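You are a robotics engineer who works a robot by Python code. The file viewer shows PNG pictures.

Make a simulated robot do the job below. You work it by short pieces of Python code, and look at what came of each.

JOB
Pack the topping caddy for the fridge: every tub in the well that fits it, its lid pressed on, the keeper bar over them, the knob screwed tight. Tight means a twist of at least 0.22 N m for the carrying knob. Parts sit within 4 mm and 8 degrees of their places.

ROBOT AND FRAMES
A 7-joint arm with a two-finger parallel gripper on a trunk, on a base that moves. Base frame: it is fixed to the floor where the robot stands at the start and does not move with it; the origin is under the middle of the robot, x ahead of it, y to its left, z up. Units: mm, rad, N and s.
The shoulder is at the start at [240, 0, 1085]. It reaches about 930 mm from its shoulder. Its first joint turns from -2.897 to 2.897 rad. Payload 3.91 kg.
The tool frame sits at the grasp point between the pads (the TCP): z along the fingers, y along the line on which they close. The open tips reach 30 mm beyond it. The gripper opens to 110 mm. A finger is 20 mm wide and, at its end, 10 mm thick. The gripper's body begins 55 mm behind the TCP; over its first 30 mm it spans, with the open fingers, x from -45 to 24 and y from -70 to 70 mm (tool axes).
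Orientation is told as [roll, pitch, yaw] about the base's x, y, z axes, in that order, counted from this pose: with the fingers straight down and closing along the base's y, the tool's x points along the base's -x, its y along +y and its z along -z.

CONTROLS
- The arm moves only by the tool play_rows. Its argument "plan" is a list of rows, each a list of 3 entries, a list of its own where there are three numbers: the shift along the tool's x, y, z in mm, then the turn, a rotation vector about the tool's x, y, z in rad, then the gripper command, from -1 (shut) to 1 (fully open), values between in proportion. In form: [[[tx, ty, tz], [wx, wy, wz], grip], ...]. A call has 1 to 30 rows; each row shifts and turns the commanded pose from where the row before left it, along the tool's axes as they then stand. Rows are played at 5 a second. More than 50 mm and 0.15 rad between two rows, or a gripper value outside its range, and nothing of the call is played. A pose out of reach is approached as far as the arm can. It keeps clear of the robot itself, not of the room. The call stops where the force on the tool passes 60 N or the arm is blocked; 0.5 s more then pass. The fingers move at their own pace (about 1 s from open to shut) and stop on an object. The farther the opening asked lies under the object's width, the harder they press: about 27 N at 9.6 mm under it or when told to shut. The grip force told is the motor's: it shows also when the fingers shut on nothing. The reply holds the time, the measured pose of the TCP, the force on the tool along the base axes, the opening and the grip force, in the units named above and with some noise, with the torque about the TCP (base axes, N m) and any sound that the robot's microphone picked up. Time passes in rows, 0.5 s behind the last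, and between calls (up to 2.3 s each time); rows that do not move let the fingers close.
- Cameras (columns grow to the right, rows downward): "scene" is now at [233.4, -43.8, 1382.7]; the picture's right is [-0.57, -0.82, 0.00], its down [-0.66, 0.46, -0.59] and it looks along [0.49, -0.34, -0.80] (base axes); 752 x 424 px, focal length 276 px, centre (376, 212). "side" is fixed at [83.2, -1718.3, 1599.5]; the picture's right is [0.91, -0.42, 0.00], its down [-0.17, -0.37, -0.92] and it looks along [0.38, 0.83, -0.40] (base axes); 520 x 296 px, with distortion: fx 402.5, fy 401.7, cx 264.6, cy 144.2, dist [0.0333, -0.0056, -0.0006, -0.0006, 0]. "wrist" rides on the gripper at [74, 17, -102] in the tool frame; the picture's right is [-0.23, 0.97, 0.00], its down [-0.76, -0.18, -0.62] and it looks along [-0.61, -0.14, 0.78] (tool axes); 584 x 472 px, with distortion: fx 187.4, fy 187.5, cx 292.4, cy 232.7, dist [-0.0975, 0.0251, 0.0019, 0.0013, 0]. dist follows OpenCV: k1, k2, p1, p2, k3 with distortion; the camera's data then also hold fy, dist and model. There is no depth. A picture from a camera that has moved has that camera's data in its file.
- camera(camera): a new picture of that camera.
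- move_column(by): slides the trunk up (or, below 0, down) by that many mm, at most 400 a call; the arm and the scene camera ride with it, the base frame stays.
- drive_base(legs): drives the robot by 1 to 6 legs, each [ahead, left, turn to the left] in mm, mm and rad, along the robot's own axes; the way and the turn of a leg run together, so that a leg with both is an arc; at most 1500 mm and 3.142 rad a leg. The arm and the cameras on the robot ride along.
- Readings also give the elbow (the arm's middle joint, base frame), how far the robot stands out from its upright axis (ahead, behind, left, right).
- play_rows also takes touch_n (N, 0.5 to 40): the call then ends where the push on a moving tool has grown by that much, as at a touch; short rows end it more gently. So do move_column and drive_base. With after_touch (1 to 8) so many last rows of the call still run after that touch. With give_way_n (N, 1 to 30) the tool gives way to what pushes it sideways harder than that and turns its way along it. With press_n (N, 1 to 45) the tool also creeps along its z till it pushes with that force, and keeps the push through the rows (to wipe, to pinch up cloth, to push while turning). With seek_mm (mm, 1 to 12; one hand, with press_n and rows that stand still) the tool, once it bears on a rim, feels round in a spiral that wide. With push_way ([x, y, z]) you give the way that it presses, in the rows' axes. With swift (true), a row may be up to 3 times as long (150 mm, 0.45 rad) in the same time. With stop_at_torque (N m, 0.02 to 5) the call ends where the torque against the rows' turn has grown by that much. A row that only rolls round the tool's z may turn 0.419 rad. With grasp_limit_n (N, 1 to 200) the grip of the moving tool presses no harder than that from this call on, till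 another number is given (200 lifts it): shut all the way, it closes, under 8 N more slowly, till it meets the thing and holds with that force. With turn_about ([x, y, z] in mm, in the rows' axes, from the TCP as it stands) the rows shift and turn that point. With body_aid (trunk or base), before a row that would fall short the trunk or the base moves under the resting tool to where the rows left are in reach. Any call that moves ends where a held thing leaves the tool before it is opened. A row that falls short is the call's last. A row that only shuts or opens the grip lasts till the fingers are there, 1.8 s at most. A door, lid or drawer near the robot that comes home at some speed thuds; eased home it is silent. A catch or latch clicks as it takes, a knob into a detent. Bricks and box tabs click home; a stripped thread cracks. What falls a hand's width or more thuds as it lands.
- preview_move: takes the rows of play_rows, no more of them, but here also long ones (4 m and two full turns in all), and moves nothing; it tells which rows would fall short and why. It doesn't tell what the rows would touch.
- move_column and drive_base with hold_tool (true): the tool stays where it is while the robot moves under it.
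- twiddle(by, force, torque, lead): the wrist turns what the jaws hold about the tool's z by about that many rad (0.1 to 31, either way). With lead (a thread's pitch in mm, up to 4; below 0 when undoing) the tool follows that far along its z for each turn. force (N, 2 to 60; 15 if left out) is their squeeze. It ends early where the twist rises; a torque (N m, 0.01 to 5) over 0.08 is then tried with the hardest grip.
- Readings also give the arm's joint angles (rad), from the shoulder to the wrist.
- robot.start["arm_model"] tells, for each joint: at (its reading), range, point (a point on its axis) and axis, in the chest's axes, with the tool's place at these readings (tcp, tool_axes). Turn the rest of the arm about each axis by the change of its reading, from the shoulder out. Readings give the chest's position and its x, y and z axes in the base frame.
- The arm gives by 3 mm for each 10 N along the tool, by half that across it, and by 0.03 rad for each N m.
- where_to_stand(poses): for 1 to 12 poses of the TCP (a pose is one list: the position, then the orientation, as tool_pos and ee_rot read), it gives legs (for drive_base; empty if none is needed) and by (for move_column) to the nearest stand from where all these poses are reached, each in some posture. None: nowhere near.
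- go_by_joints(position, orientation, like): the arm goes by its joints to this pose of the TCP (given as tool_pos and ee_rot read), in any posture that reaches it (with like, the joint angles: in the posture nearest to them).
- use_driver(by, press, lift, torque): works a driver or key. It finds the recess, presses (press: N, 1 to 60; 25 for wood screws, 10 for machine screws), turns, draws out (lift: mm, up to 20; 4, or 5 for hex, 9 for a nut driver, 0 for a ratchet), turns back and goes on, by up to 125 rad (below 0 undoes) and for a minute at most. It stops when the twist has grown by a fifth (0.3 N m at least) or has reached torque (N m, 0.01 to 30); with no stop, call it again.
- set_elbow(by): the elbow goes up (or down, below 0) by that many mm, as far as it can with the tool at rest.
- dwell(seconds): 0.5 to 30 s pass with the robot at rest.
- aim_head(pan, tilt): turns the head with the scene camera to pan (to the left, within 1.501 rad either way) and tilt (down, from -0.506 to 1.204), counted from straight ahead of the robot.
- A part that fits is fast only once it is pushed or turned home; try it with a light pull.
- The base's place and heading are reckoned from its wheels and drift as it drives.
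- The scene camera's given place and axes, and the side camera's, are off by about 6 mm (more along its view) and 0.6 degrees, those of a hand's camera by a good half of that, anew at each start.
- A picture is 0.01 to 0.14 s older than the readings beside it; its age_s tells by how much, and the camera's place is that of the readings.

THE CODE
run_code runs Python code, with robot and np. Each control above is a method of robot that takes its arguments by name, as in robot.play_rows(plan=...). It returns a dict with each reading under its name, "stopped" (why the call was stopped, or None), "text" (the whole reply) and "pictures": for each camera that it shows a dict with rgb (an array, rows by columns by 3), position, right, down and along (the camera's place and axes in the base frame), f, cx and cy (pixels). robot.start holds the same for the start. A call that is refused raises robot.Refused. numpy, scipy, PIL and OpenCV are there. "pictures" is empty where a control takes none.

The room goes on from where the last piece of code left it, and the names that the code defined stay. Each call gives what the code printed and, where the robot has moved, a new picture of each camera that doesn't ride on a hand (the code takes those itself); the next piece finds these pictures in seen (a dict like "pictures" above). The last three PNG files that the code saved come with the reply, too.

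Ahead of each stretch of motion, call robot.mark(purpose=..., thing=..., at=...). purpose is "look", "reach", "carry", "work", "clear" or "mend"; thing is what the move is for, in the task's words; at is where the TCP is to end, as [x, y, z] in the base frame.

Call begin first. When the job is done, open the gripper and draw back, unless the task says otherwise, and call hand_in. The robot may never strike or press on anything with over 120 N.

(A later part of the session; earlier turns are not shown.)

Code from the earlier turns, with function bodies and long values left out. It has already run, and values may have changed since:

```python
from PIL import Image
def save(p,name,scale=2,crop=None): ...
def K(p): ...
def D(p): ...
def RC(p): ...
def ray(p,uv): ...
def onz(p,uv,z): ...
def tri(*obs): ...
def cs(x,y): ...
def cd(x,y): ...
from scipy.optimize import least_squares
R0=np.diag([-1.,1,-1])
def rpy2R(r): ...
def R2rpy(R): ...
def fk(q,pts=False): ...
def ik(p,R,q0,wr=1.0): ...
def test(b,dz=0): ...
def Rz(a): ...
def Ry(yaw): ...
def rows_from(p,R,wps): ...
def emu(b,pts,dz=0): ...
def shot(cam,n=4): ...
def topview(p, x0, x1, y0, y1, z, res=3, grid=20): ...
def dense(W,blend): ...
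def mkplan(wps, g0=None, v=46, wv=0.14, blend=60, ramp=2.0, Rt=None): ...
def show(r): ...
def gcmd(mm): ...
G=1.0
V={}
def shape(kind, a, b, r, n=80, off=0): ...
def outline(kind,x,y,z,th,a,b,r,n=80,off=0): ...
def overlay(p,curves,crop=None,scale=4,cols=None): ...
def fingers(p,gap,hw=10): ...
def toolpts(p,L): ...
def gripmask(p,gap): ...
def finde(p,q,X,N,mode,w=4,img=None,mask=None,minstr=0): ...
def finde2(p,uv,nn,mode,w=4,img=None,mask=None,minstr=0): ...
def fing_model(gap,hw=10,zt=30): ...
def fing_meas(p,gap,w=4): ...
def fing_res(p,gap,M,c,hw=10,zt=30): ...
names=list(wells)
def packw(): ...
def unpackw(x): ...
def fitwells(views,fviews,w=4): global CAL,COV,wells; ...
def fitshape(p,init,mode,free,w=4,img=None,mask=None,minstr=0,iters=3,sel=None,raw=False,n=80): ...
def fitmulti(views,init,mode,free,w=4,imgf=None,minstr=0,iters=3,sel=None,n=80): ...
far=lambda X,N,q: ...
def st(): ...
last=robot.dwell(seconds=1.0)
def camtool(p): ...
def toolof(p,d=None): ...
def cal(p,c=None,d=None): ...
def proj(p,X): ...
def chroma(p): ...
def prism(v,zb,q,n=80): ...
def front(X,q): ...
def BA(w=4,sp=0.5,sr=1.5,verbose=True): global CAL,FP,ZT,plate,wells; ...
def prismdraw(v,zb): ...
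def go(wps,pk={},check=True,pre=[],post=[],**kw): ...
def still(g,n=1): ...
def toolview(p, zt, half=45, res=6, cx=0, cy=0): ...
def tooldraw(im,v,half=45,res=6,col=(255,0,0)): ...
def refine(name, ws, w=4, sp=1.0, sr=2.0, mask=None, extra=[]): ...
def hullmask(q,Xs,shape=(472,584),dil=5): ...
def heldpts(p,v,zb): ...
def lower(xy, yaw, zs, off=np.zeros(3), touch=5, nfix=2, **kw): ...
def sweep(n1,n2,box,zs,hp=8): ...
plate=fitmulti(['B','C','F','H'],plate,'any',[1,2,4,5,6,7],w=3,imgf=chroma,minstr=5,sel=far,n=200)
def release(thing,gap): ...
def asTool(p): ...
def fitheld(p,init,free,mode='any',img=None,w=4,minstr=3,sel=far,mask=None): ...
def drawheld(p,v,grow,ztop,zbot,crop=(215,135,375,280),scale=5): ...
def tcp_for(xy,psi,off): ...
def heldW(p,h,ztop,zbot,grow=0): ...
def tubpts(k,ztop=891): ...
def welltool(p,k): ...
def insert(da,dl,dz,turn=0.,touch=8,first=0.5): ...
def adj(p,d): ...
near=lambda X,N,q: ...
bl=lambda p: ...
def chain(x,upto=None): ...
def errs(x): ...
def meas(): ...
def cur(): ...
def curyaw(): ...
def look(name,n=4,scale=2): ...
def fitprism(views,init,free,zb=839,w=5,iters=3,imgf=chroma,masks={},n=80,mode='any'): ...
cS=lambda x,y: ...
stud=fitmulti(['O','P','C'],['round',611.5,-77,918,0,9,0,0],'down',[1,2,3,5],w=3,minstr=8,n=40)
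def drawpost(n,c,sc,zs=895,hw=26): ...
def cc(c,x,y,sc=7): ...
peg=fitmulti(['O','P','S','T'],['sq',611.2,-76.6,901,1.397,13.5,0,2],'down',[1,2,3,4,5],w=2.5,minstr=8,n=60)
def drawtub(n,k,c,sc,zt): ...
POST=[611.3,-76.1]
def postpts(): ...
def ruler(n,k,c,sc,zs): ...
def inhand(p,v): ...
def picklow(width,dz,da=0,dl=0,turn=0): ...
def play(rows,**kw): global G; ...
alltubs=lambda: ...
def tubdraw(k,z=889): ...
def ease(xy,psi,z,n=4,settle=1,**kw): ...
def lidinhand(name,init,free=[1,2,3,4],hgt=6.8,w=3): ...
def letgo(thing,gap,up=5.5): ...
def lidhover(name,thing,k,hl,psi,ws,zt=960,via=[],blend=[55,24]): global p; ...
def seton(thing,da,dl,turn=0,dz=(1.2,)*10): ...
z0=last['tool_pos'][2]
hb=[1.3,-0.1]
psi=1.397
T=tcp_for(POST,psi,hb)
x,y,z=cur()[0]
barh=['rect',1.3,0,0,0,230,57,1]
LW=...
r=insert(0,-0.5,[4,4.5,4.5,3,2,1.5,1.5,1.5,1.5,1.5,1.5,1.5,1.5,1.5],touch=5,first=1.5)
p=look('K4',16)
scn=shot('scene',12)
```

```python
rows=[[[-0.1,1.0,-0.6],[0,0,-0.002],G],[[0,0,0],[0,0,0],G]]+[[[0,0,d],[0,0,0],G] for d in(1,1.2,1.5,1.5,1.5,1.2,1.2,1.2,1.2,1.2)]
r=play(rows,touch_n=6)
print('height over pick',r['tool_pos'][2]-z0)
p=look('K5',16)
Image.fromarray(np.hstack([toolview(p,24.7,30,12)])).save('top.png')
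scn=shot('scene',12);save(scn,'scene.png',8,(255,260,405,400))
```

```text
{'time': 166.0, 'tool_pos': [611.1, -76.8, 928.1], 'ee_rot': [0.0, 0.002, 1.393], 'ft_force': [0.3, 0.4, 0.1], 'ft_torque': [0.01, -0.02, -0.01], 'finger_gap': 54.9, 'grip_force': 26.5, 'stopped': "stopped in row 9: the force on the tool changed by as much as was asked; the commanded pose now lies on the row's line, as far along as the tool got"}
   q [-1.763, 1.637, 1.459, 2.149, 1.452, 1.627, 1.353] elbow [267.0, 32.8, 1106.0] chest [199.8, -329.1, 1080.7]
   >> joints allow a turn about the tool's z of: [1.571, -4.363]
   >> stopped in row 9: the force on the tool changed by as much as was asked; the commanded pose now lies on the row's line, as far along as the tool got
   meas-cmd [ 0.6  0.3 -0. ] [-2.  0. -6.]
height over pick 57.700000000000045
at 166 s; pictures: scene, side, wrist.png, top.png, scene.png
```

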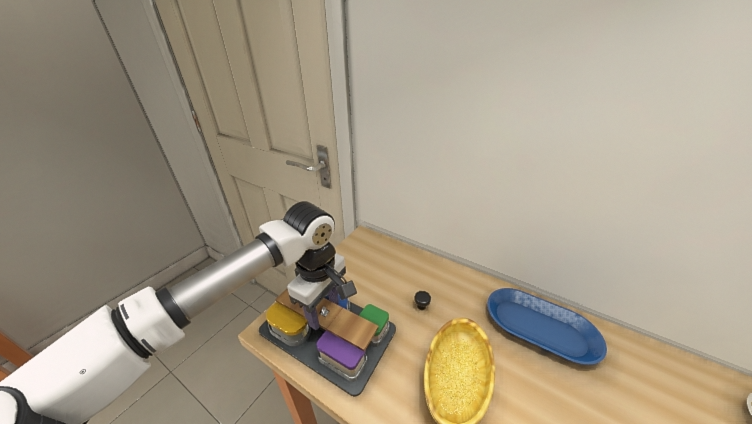

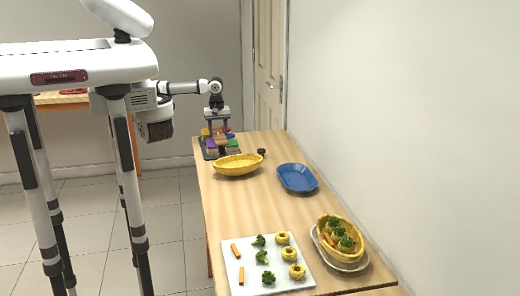

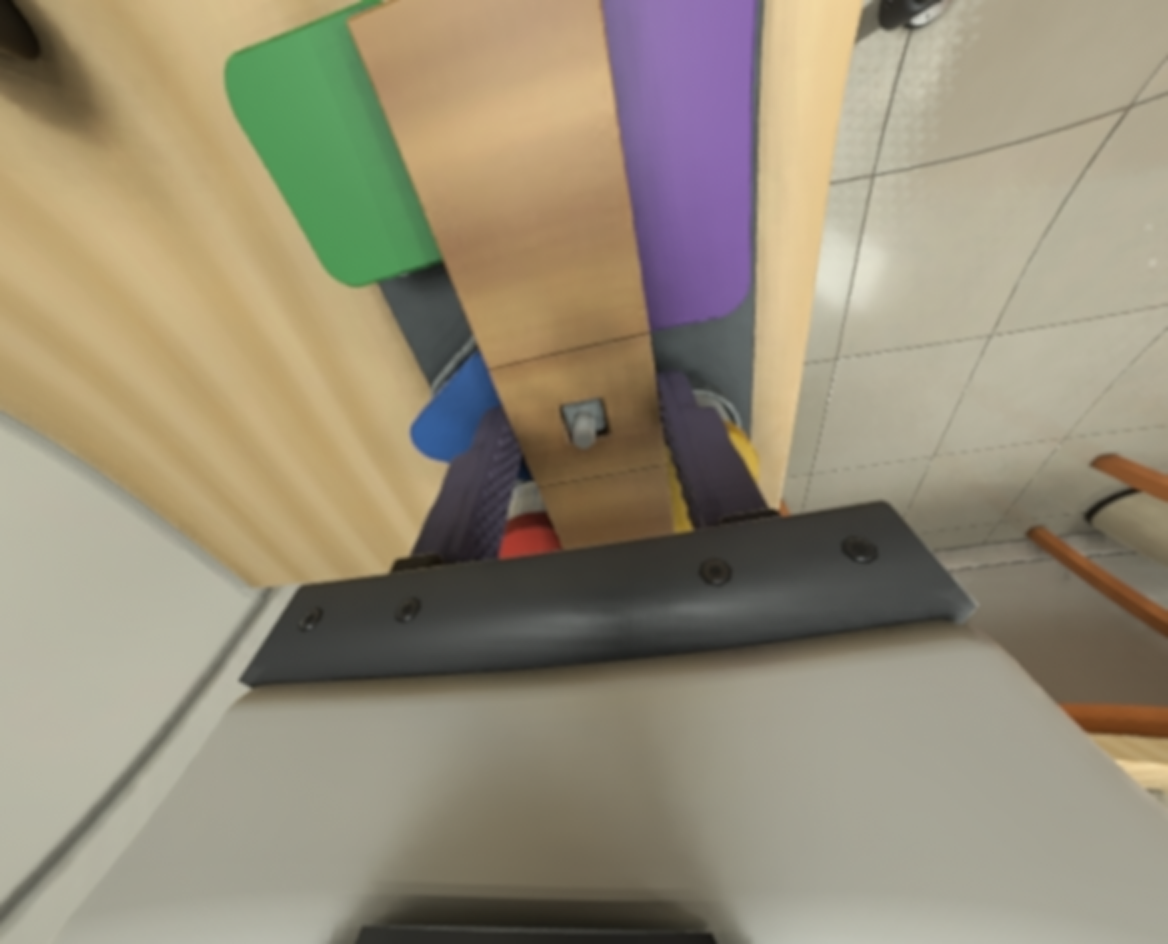

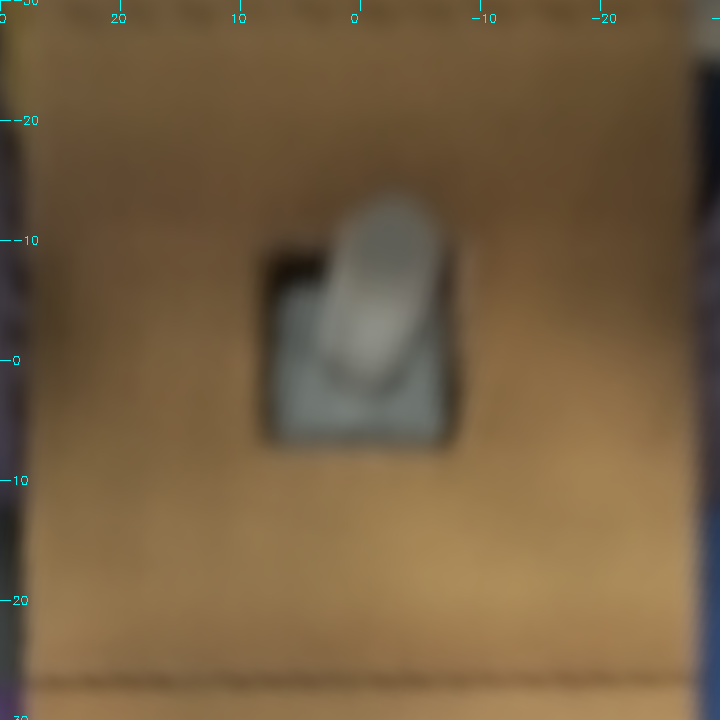

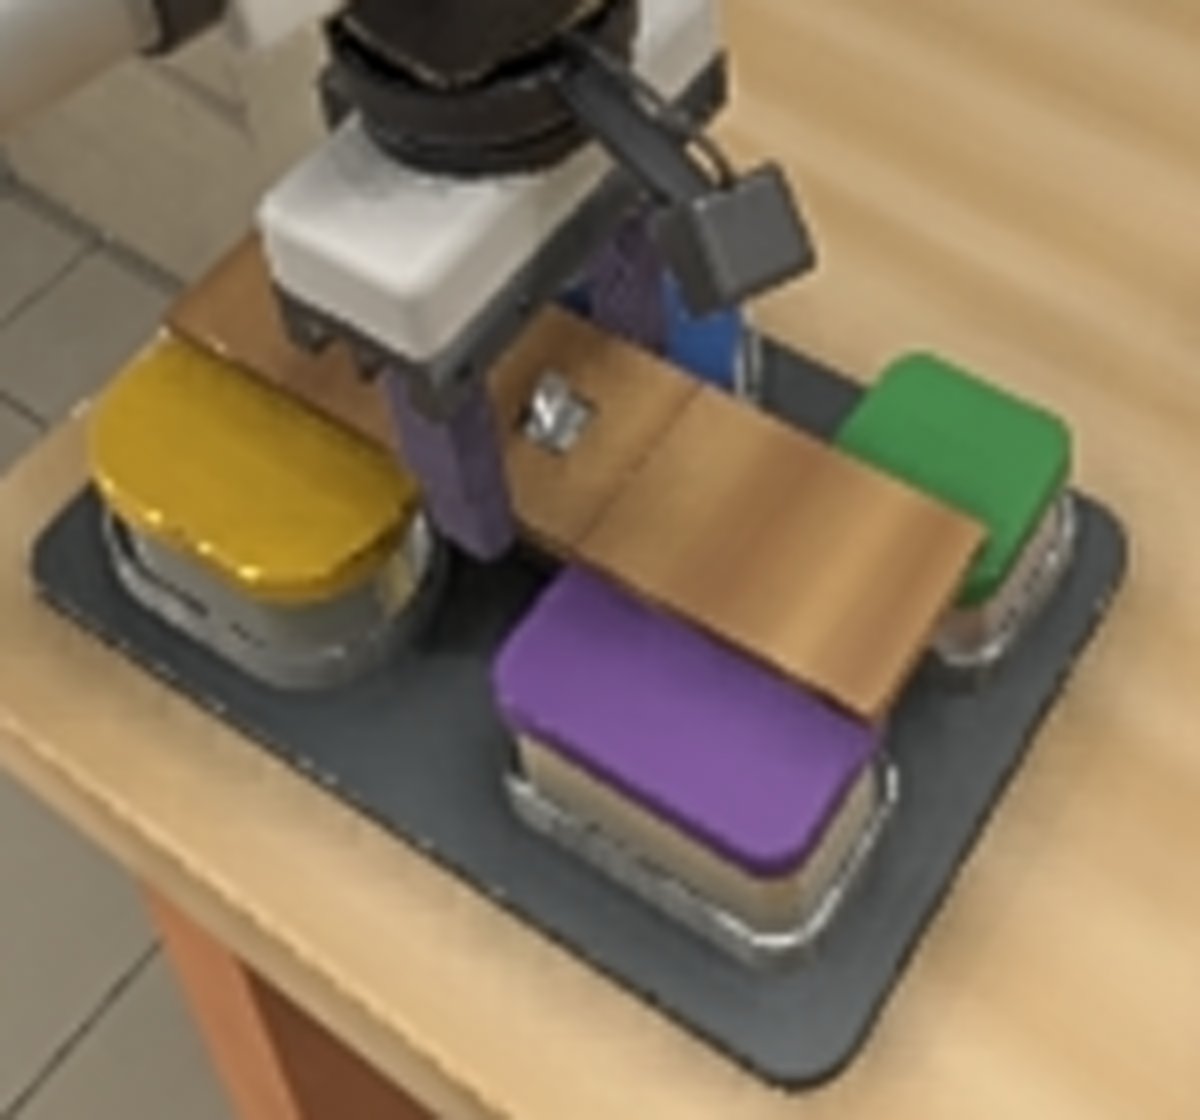

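```python
def deca(x,y,z,th,Rr,n=6):
    P=[];N=[]
    for i in range(10):
        a0=th+i*np.pi/5;a1=a0+np.pi/5;am_=a0+np.pi/10
        for f in np.linspace(0.15,0.85,n):
            P.append([x+Rr*((1-f)*np.cos(a0)+f*np.cos(a1)),y+Rr*((1-f)*np.sin(a0)+f*np.sin(a1)),z]);N.append([np.cos(am_),np.sin(am_),0])
    return np.array(P),np.array(N)
I_=cal(V['I']);L1_=cal(V['L1']);G4_=cal(V['G4'])
print(tri((I_,(616/2,98/2)),(L1_,(818/2,172/2)),(G4_,(238/2,302/2))))
X=onz(I_,np.array([(618,204),(665,178),(692,128),(697,70),(668,8),(570,15),(536,92),(540,150),(575,193)])/2,872);c=X.mean(0);print(X,np.degrees(np.arctan2(X[:,1]+257,X[:,0]-744)))
def fitknob(views,x0):
    x=np.array(x0,float)
    for it in range(4):
        ob=[]
        for n in views:
            p=V[n];q=cal(p);X,N=deca(*x);m,nn,ok=finde(p,q,X,N,'up',5 if it==0 else 3,minstr=8);ok&=far(X,N,q)&front(X,q);ob.append((q,m,nn,ok))
        r=least_squares(lambda x:np.concatenate([np.sum((proj(q,deca(*x)[0])-m)*nn,1)[ok] for q,m,nn,ok in ob]),x,loss='soft_l1',f_scale=.4);x=r.x
    print(x,np.sqrt(np.mean(r.fun**2)),[o[3].sum() for o in ob]);return x
best=None
for th in(0,0.2,0.4):
    KN=fitknob(['I','L1','L2','G3','G4','H'],[744,-257,872,th,18])
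Image.fromarray(np.vstack([np.hstack([overlay(cal(V[n]),[deca(*KN)[0],outline('round',KN[0],KN[1],839.5,0,18,0,0)[0]],c,4) for n,c in row]) for row in([('I',(240,0,380,140)),('L2',(340,0,480,140))],[('G4',(60,80,200,220)),('L5',(0,80,140,220))])])).save('top.png')
```

```text
(array([ 744.076, -261.618,  872.238]), [array([1.9, 1.9]), array([-2.2, -0.2]), array([-0.7,  0.7])])
[[ 739.341 -241.228  872.   ]
 [ 729.124 -249.392  872.   ]
 [ 725.947 -260.599  872.   ]
 [ 728.49  -270.594  872.   ]
 [ 737.94  -277.946  872.   ]
 [ 757.938 -272.978  872.   ]
 [ 763.45  -259.611  872.   ]
 [ 760.977 -248.851  872.   ]
 [ 750.798 -241.435  872.   ]] [ 106.456  152.915 -168.724 -138.767 -106.137  -48.901   -7.645   25.642   66.406]
[ 744.915 -259.888  873.002   -0.018   19.466] 0.70728716192745 [np.int64(50), np.int64(36), np.int64(36), np.int64(30), np.int64(36), np.int64(31)]
[ 744.901 -259.868  872.95    -0.013   19.507] 0.6932103685864273 [np.int64(51), np.int64(36), np.int64(36), np.int64(30), np.int64(30), np.int64(25)]
[ 744.916 -259.901  873.       0.61    19.465] 0.6953687531460483 [np.int64(50), np.int64(36), np.int64(36), np.int64(36), np.int64(36), np.int64(32)]
at 166 s; pictures: top.png
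```

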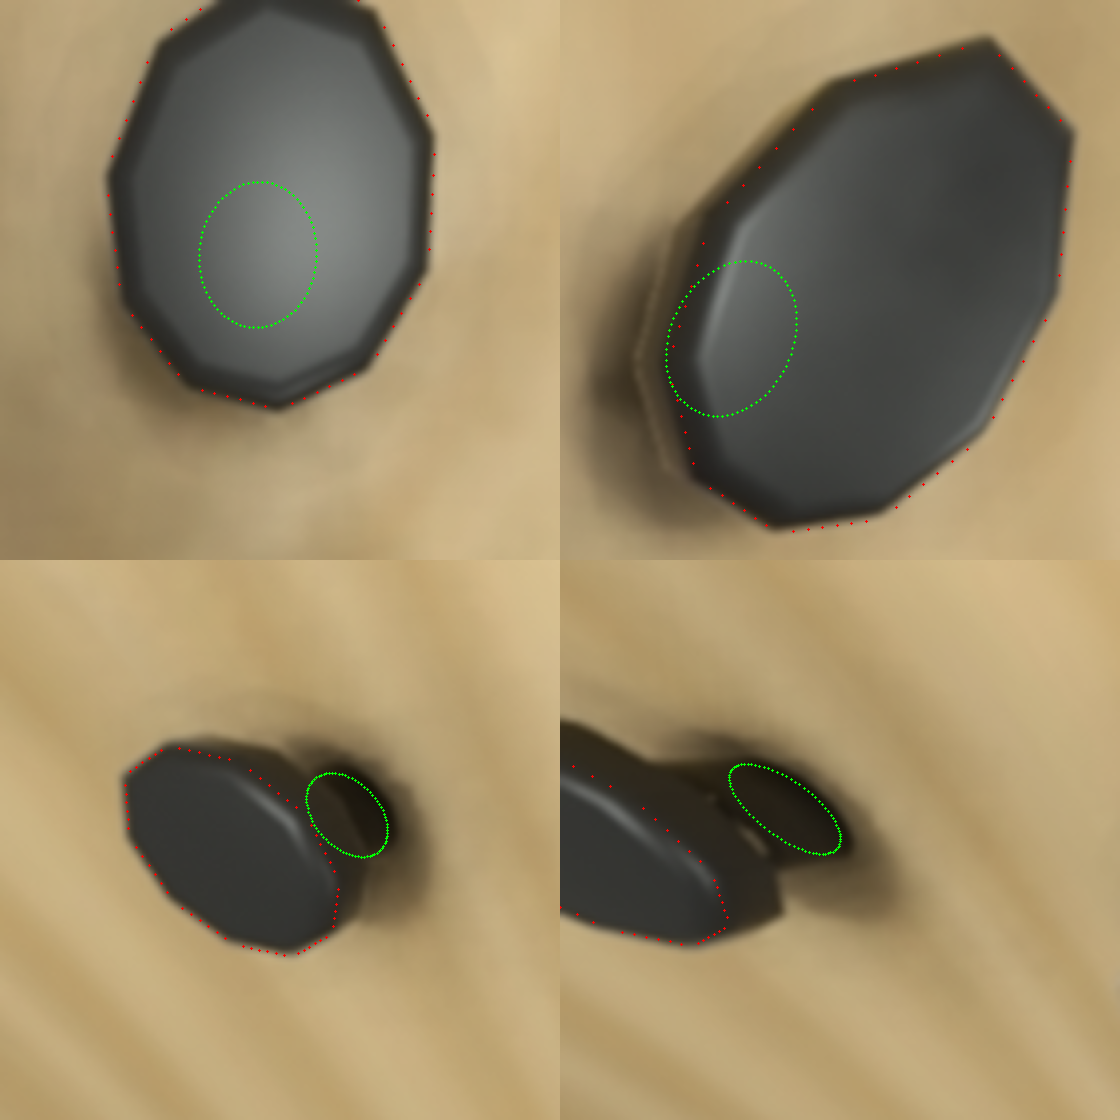

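```python
release('keeper bar',68)
x,y,z=cur()[0];psi=np.radians(179.1)
robot.mark(purpose='reach',thing='carrying knob',at=[745,-260,886])
g=gcmd(56)
go([[x,y,968,1.55,G],[744.9,-259.9,950,2.95,g],[744.9,-259.9,891,psi,g]],blend=[20,40],v=40,wv=0.145,ramp=2,post=[[[0,0,d],[0,0,0],g] for d in(2.5,1.5,1)]+still(g))
p=look('N1',14)
def knobinhand(n,zt,x0=None):
    p=V[n];q=asTool(p);x=np.array(x0 or [0,0,zt,0,19.5],float);mk=gripmask(p,p['gap']+4)
    for it in range(4):
        X,N=deca(*x);m,nn,ok=finde(p,q,X,N,'up',6 if it==0 else 3,mask=mk,minstr=4);ok&=far(X,N,q)
        r=least_squares(lambda y:np.r_[np.sum((proj(q,deca(y[0],y[1],zt,y[2],19.5)[0])-m)*nn,1)[ok],(y[2]-x[3])*3],x[[0,1,3]],loss='soft_l1',f_scale=.4);x[[0,1,3]]=r.x
    print('knob in hand',x,round(np.sqrt(np.mean(r.fun**2)),2),ok.sum());return x
zt=873-toolof(p)[0][2]
kx=knobinhand('N1',zt)
Image.fromarray(np.hstack([overlay(asTool(p),c,(240,160,345,265),7) for c in([],[deca(*kx)[0],outline('round',kx[0],kx[1],zt-33.5,0,20,0,0)[0]])])).save('top.png')
scn=shot('scene',12);save(scn,'scene.png',8,(255,260,405,400))
```

```text
{'time': 166.7, 'tool_pos': [611.1, -76.8, 928.1], 'ee_rot': [0.0, 0.002, 1.393], 'ft_force': [-0.6, -0.8, -0.1], 'ft_torque': [0.05, -0.02, 0.0], 'finger_gap': 68.2, 'grip_force': 0.1, 'stopped': None}
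   q [-1.763, 1.637, 1.459, 2.149, 1.452, 1.627, 1.353] elbow [267.0, 32.8, 1106.0] chest [199.8, -329.1, 1080.7]
   >> mean force: [0.2, -0.1, 0.1]
   >> joints allow a turn about the tool's z of: [1.571, -4.363]
   meas-cmd [ 0.5  0.3 -0. ] [-2.  0. -5.]
18 rows
{'time': 170.5, 'tool_pos': [745.0, -260.6, 885.1], 'ee_rot': [0.003, -0.004, 3.121], 'ft_force': [0.1, 0.3, 0.3], 'ft_torque': [0.0, 0.02, 0.01], 'finger_gap': 56.1, 'grip_force': 0.0, 'stopped': None}
   q [-1.141, 1.794, 1.691, 1.988, 1.408, 1.372, -0.798] elbow [478.8, -25.3, 1155.2] chest [199.8, -329.1, 1080.7]
   >> joints allow a turn about the tool's z of: [3.665, -2.269]
   meas-cmd [ 0.1 -0.7 -0.9] [-3.  4. -5.]
knob in hand [  0.715   0.76  -11.788  -0.016  19.5  ] 0.16 36
at 171 s; pictures: scene, side, wrist.png, top.png, scene.png
```

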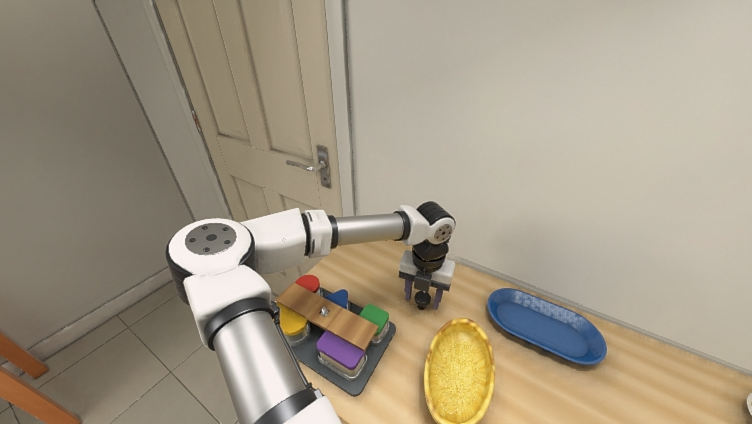

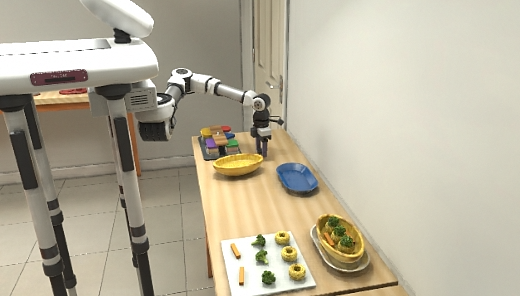

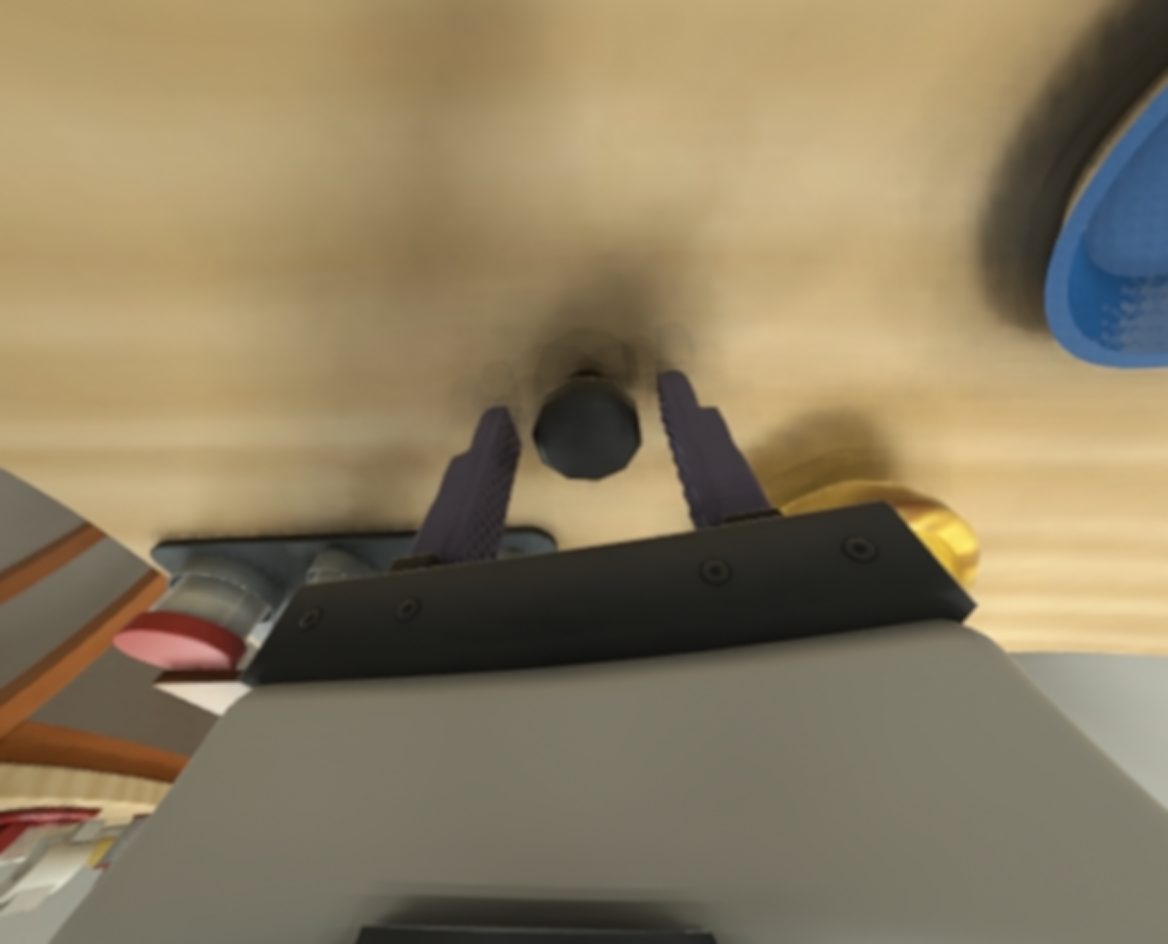

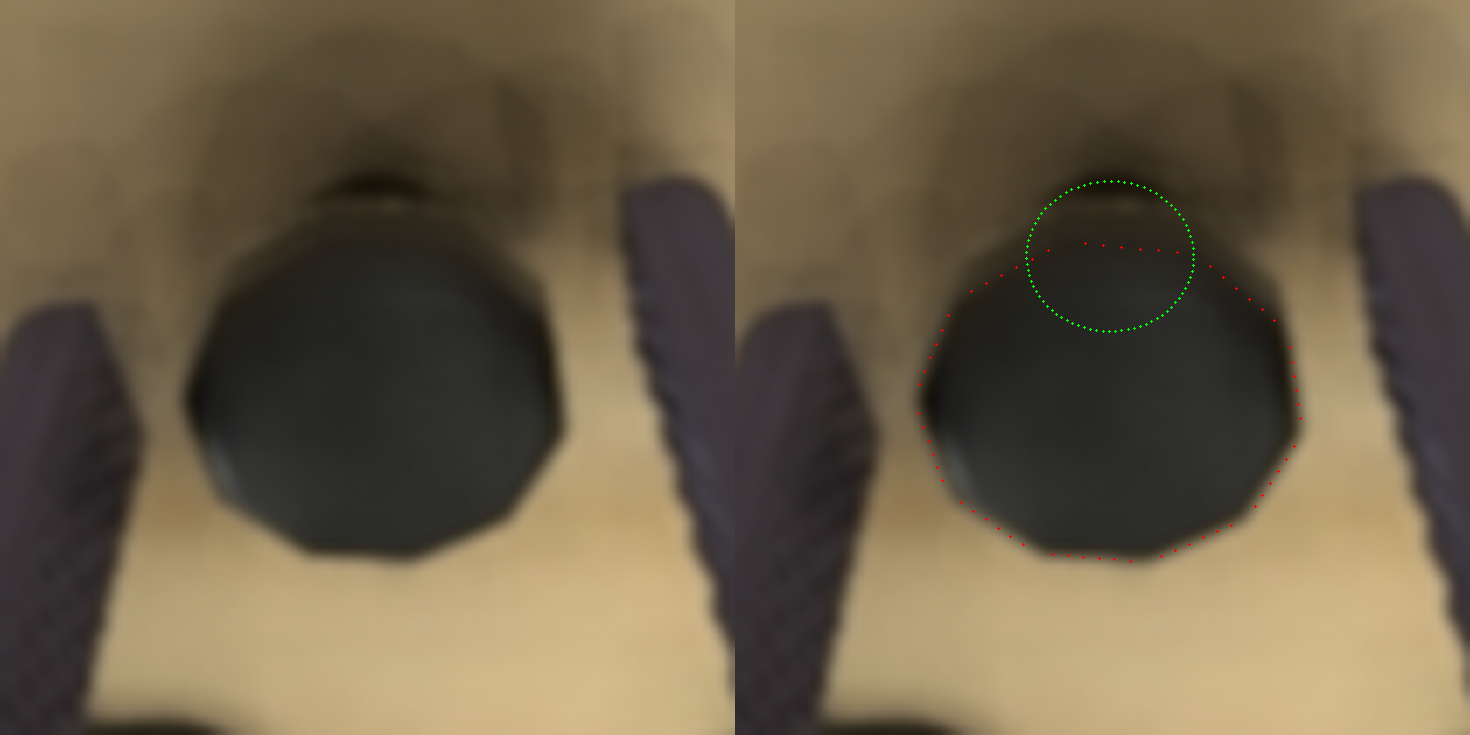

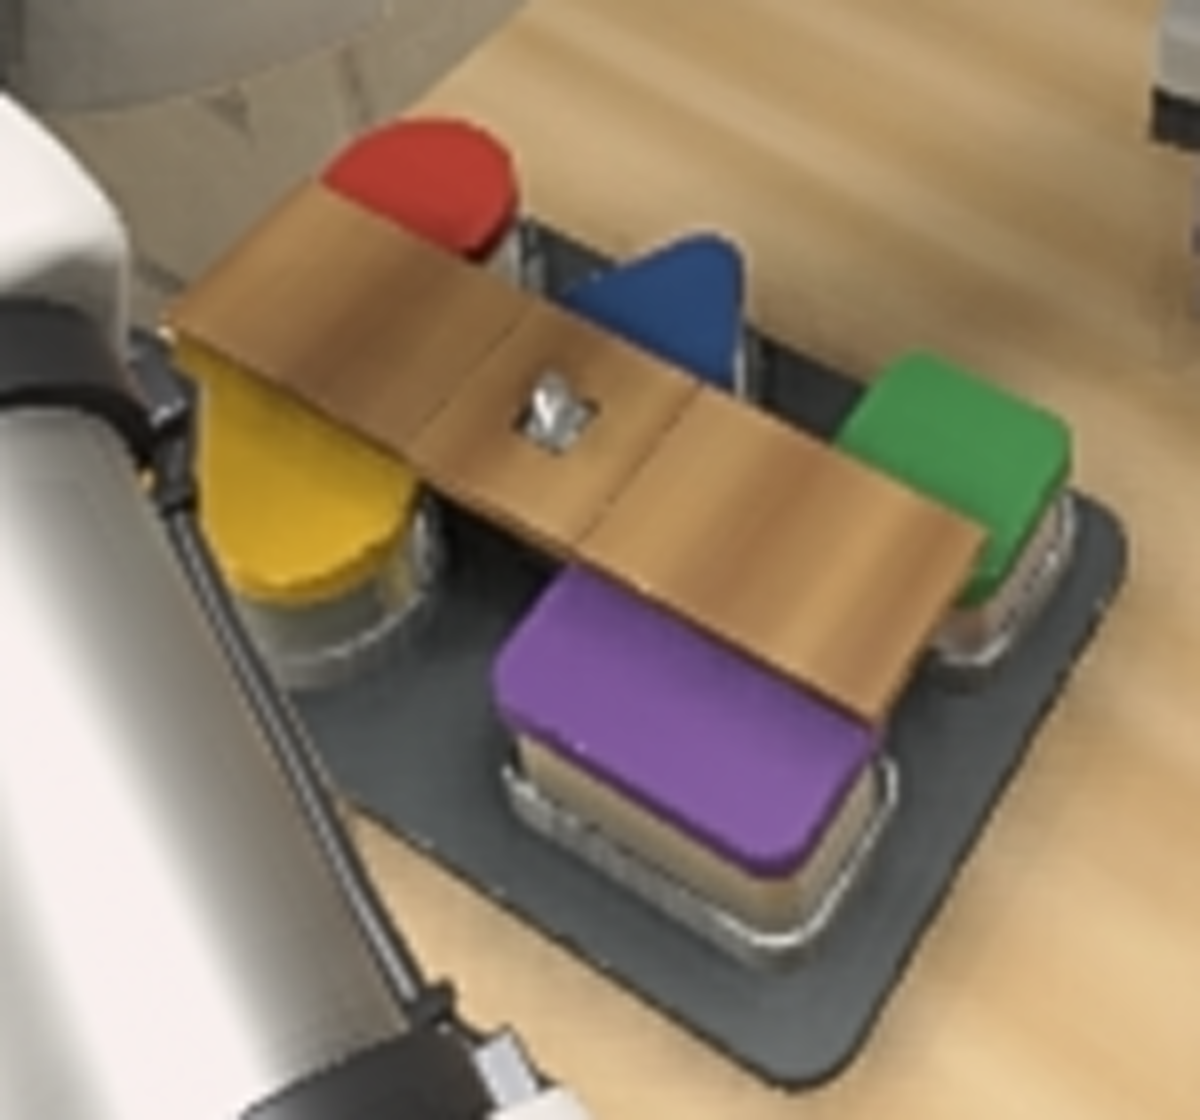

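```python
play([[[-0.3,0.5,0],[0,0,0.01],gcmd(44)]]+still(-1))
p=look('N2',14);z0=last['tool_pos'][2];zt=873-z0
kx=knobinhand('N2',zt)
assert 33<last['finger_gap']<39
psi=5.40;T=tcp_for(POST,psi,[kx[0],0]);x,y,z=cur()[0]
robot.mark(purpose='carry',thing='carrying knob',at=[round(T[0]),round(T[1]),953])
go([[x,y,990,3.75,G],[T[0],T[1],995,5.25,G],[T[0],T[1],z0+89,psi,G]],blend=[50,18],v=40,wv=0.147,ramp=1.5,post=[[[0,0,d],[0,0,0],G] for d in(2,1.5,1,1)]+still(G))
p=look('N3',16)
Image.fromarray(overlay(cal(p),[outline(*v)[0] for v in LW.values()]+[outline(*stud,n=30)[0],outline('rect',*POST,903,1.397,229,56.5,0.5,n=160)[0],outline('sq',*POST,903,1.397,16.2,0,0.5,n=40)[0]],(100,30,500,290),3)).save('top.png')
```

```text
{'time': 171.8, 'tool_pos': [744.3, -259.7, 885.7], 'ee_rot': [0.002, -0.002, 3.114], 'ft_force': [0.2, -1.0, 0.9], 'ft_torque': [-0.03, 0.0, 0.01], 'finger_gap': 38.3, 'grip_force': 26.8, 'stopped': None}
   q [-1.141, 1.796, 1.689, 1.99, 1.408, 1.372, -0.792] elbow [480.1, -23.4, 1158.1] chest [199.9, -329.1, 1080.7]
   >> joints allow a turn about the tool's z of: [3.665, -2.269]
   meas-cmd [-0.3  0.7 -0.2] [-2.  2. -2.]
knob in hand [  1.274  -0.123 -12.7     0.002  19.5  ] 0.13 22
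22 rows
{'time': 176.4, 'tool_pos': [611.3, -74.7, 968.9], 'ee_rot': [-0.002, 0.005, -0.885], 'ft_force': [0.0, 1.0, 0.5], 'ft_torque': [0.04, -0.01, 0.0], 'finger_gap': 38.3, 'grip_force': 26.1, 'stopped': None}
   q [-1.785, 1.883, 1.482, 2.119, 1.257, 1.489, -2.592] elbow [264.1, 13.1, 1194.0] chest [199.9, -329.1, 1080.8]
   >> joints allow a turn about the tool's z of: [5.585, -0.349]
   meas-cmd [ 0.8  0.4 -0.3] [ 3.  5. -2.]
at 176 s; pictures: scene, side, wrist.png, top.png
```

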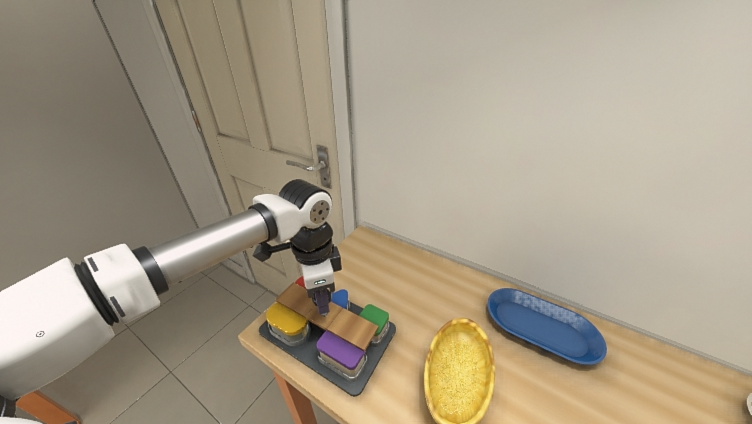

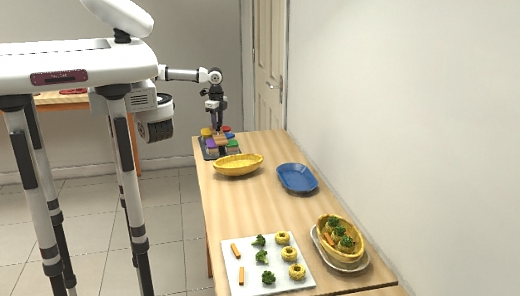

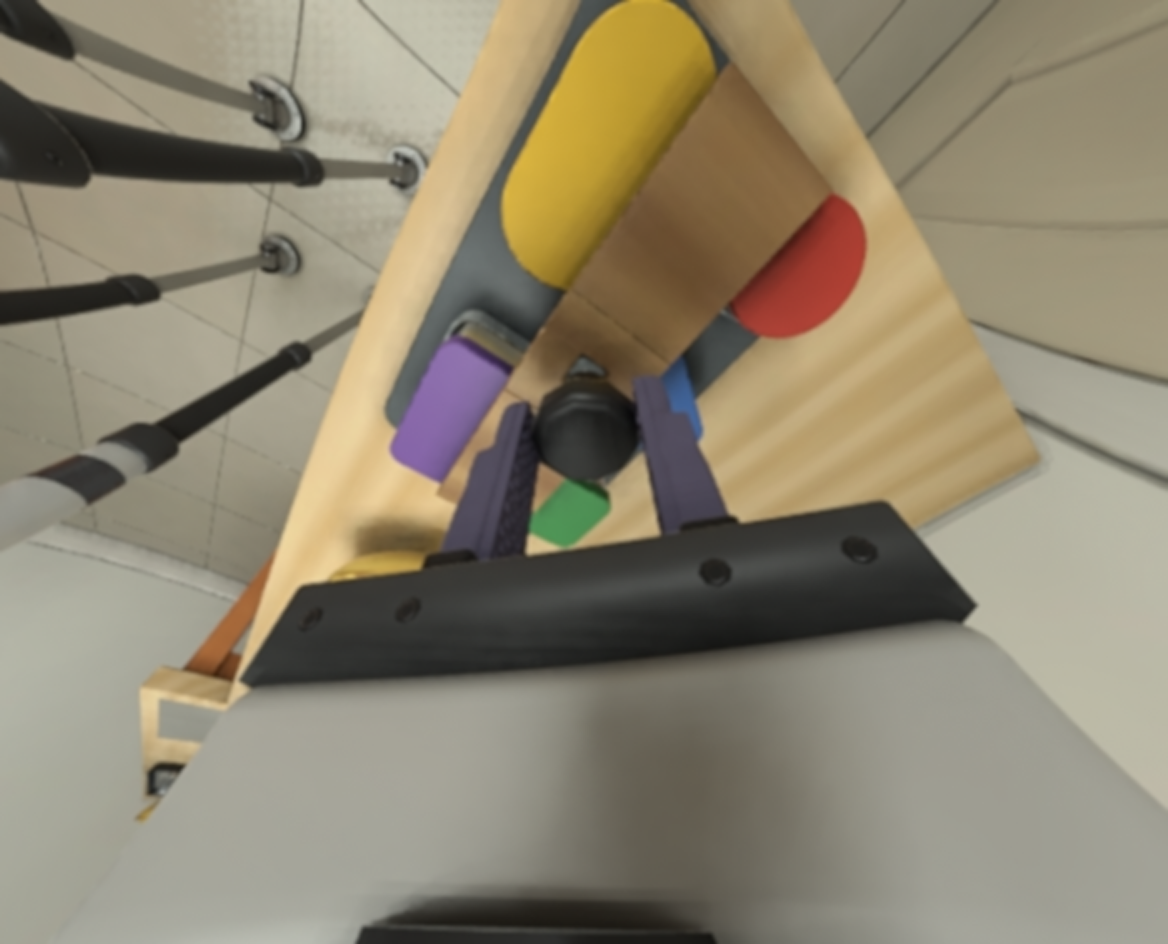

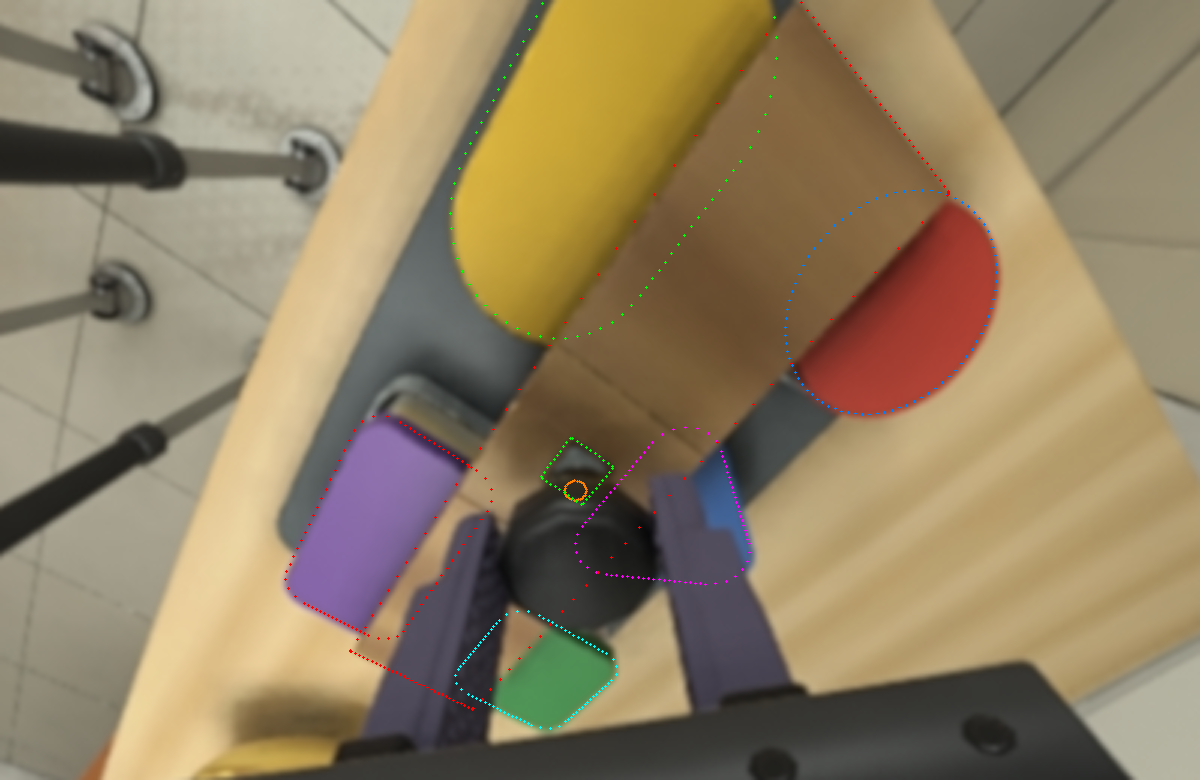

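```python
kx=knobinhand('N3',zt)
p=V['N3']
# refine the view on lids, bar and plate
def refine2(name,sp=1.5,sr=2.0,hid=[]):
    p=V[name];barv=['rect',*POST,903,1.397,229,56.5,0.5]
    for it in range(3):
        q=cal(p);mk=gripmask(p,p['gap'])|hullmask(q,hid);mb=hullmask(q,[np.vstack(prismdraw(barv,896))],dil=9);ml=hullmask(q,[np.vstack(prismdraw(v,860)) for v in LW.values()],dil=7);ob=[]
        for v in LW.values():
            X,N=prism(v,885,q);m,nn,ok=finde(p,q,X,N,'any',3,chroma(p),mk|mb,3);ok&=front(X,q);ob.append((X[ok],m[ok],nn[ok]))
        X,N=prism(plate,839.5,q,200);m,nn,ok=finde(p,q,X,N,'any',3,chroma(p),mk|mb|ml,3);ok&=front(X,q);ob.append((X[ok],m[ok],nn[ok]))
        def f(d):
            Q=cal(p,None,d);r=np.concatenate([np.sum((proj(Q,X)-m)*nn,1) for X,m,nn in ob])/0.7
            return np.r_[np.sign(r)*np.sqrt(np.log1p(4*r*r))/2,d/np.array([sp]*3+[sr]*3)]
        r=least_squares(f,p.get('d',np.zeros(6)));p['d']=r.x
    t,R=toolof(p);print('refined',t,R2rpy(R),'vs reading',t-p['tool'][0],[len(o[0]) for o in ob],np.median(np.abs(r.fun[:-6])).round(2))
refine2('K5');inhand(V['K5'],['sq',*POST,916.6,1.397])
kh=['round',1,0,0,0,42,0,0]
refine2('N3',hid=[heldW(p,kh,-11,-26)]);inhand(p,['sq',*POST,916.6,1.397])
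q=cal(p)
Image.fromarray(np.hstack([overlay(q,c,(262,165,327,245),11) for c in([],[outline('sq',*POST,901,1.397,14.2,0,2,n=60)[0],outline('round',*POST,916.6,0,8,0,0,n=30)[0],outline('sq',*POST,903,1.397,16.2,0,0.5,n=60)[0],toolpts(p,deca(*kx)[0]@R0),toolpts(p,outline('round',kx[0],kx[1],-46,0,20,0,0)[0]@R0)])])).save('top.png')
```

```text
knob in hand [  2.165   0.148 -12.7     0.287  19.5  ] 1.04 22
refined [611.487 -76.4   927.067] [ 0.    -0.     1.393] vs reading [ 0.387  0.4   -1.033] [30, 0, 3, 22, 48, 18] 0.47
from hand (ahead,left,up) [  0.258   0.234 -10.467] turn 0.004
refined [610.679 -74.217 968.359] [-0.002  0.003 -0.883] vs reading [-0.621  0.483 -0.541] [44, 38, 45, 5, 10, 40] 0.46
from hand (ahead,left,up) [  2.011  -0.609 -51.754] turn 2.28
at 176 s; pictures: top.png
```

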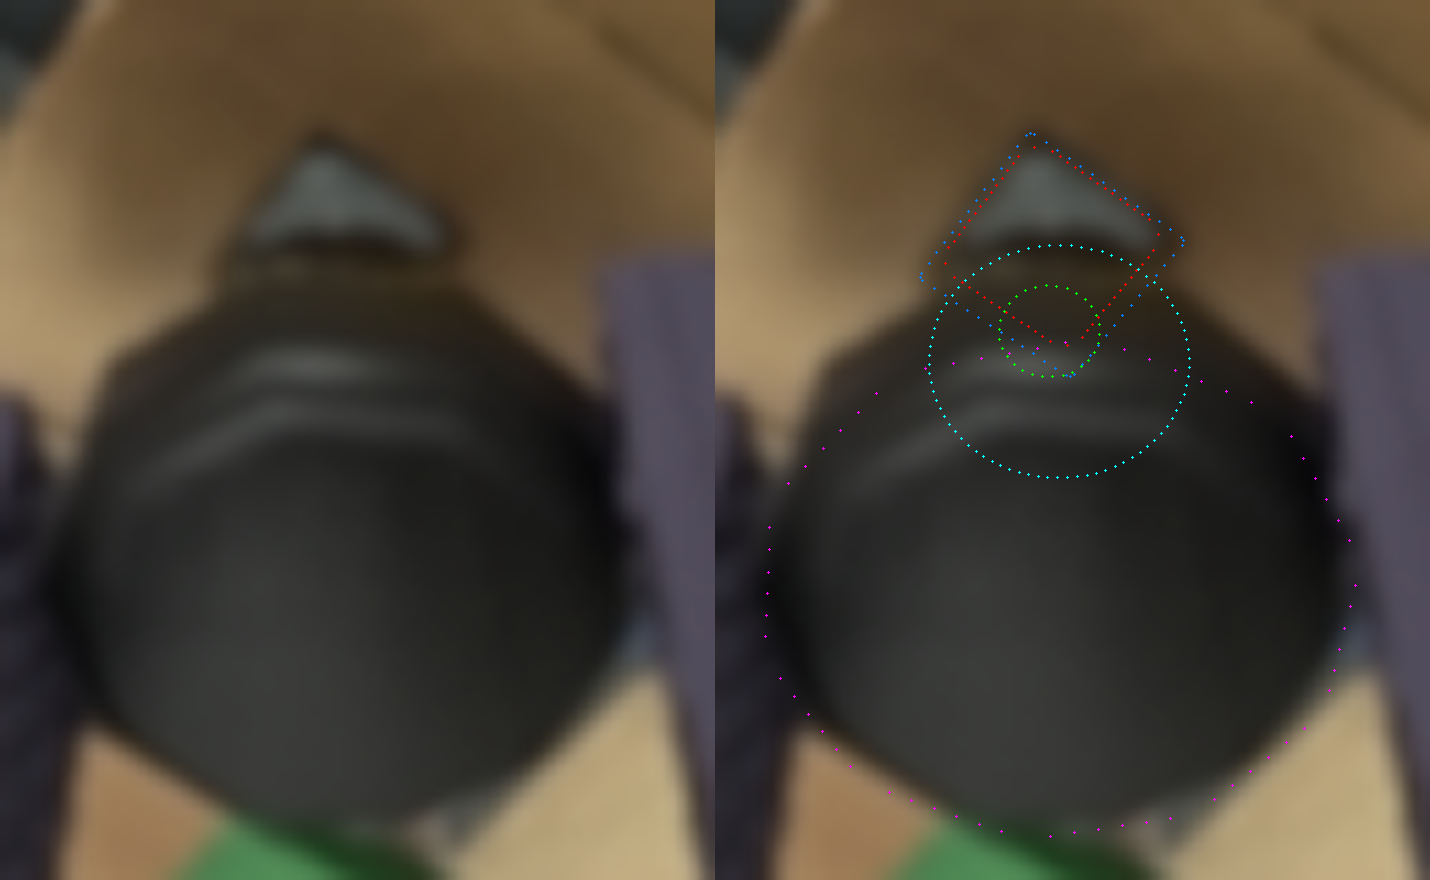

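```python
rows=[[[-0.9,-0.2,0.8],[0,0,0],G]]+[[[0,0,d],[0,0,0],G] for d in(1.5,)*4+(1.3,)*14]
r=play(rows,touch_n=4)
print('stem bottom at',r['tool_pos'][2]-z0+839.5)
p=look('N4',16)
refine2('N4',hid=[heldW(p,kh,-11,-26)]);inhand(p,['sq',*POST,916.6,1.397])
Image.fromarray(np.hstack([overlay(cal(V[n]),[],(262,165,327,245),9) for n in('N3','N4')])).save('top.png')
scn=shot('scene',12);save(scn,'scene.png',12,(285,270,365,345))
```

```text
{'time': 179.2, 'tool_pos': [610.2, -75.3, 957.9], 'ee_rot': [0.0, 0.005, -0.885], 'ft_force': [0.0, -0.2, 0.5], 'ft_torque': [-0.03, -0.01, 0.0], 'finger_gap': 38.3, 'grip_force': 26.7, 'stopped': "stopped in row 12: the force on the tool changed by as much as was asked; the commanded pose now lies on the row's line, as far along as the tool got"}
   q [-1.782, 1.873, 1.508, 2.131, 1.281, 1.47, -2.601] elbow [262.7, 12.3, 1191.2] chest [199.8, -329.1, 1080.8]
   >> joints allow a turn about the tool's z of: [5.585, -0.349]
   >> stopped in row 12: the force on the tool changed by as much as was asked; the commanded pose now lies on the row's line, as far along as the tool got
   meas-cmd [-0.8  0.6  0. ] [ 4.  3. -2.]
stem bottom at 911.6999999999999
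refined [610.502 -75.034 955.496] [-0.     0.003 -0.884] vs reading [ 0.302  0.266 -2.404] [45, 34, 44, 4, 8, 38] 0.45
from hand (ahead,left,up) [  1.434  -0.058 -38.893] turn 2.281
at 179 s; pictures: scene, side, wrist.png, top.png, scene.png
```

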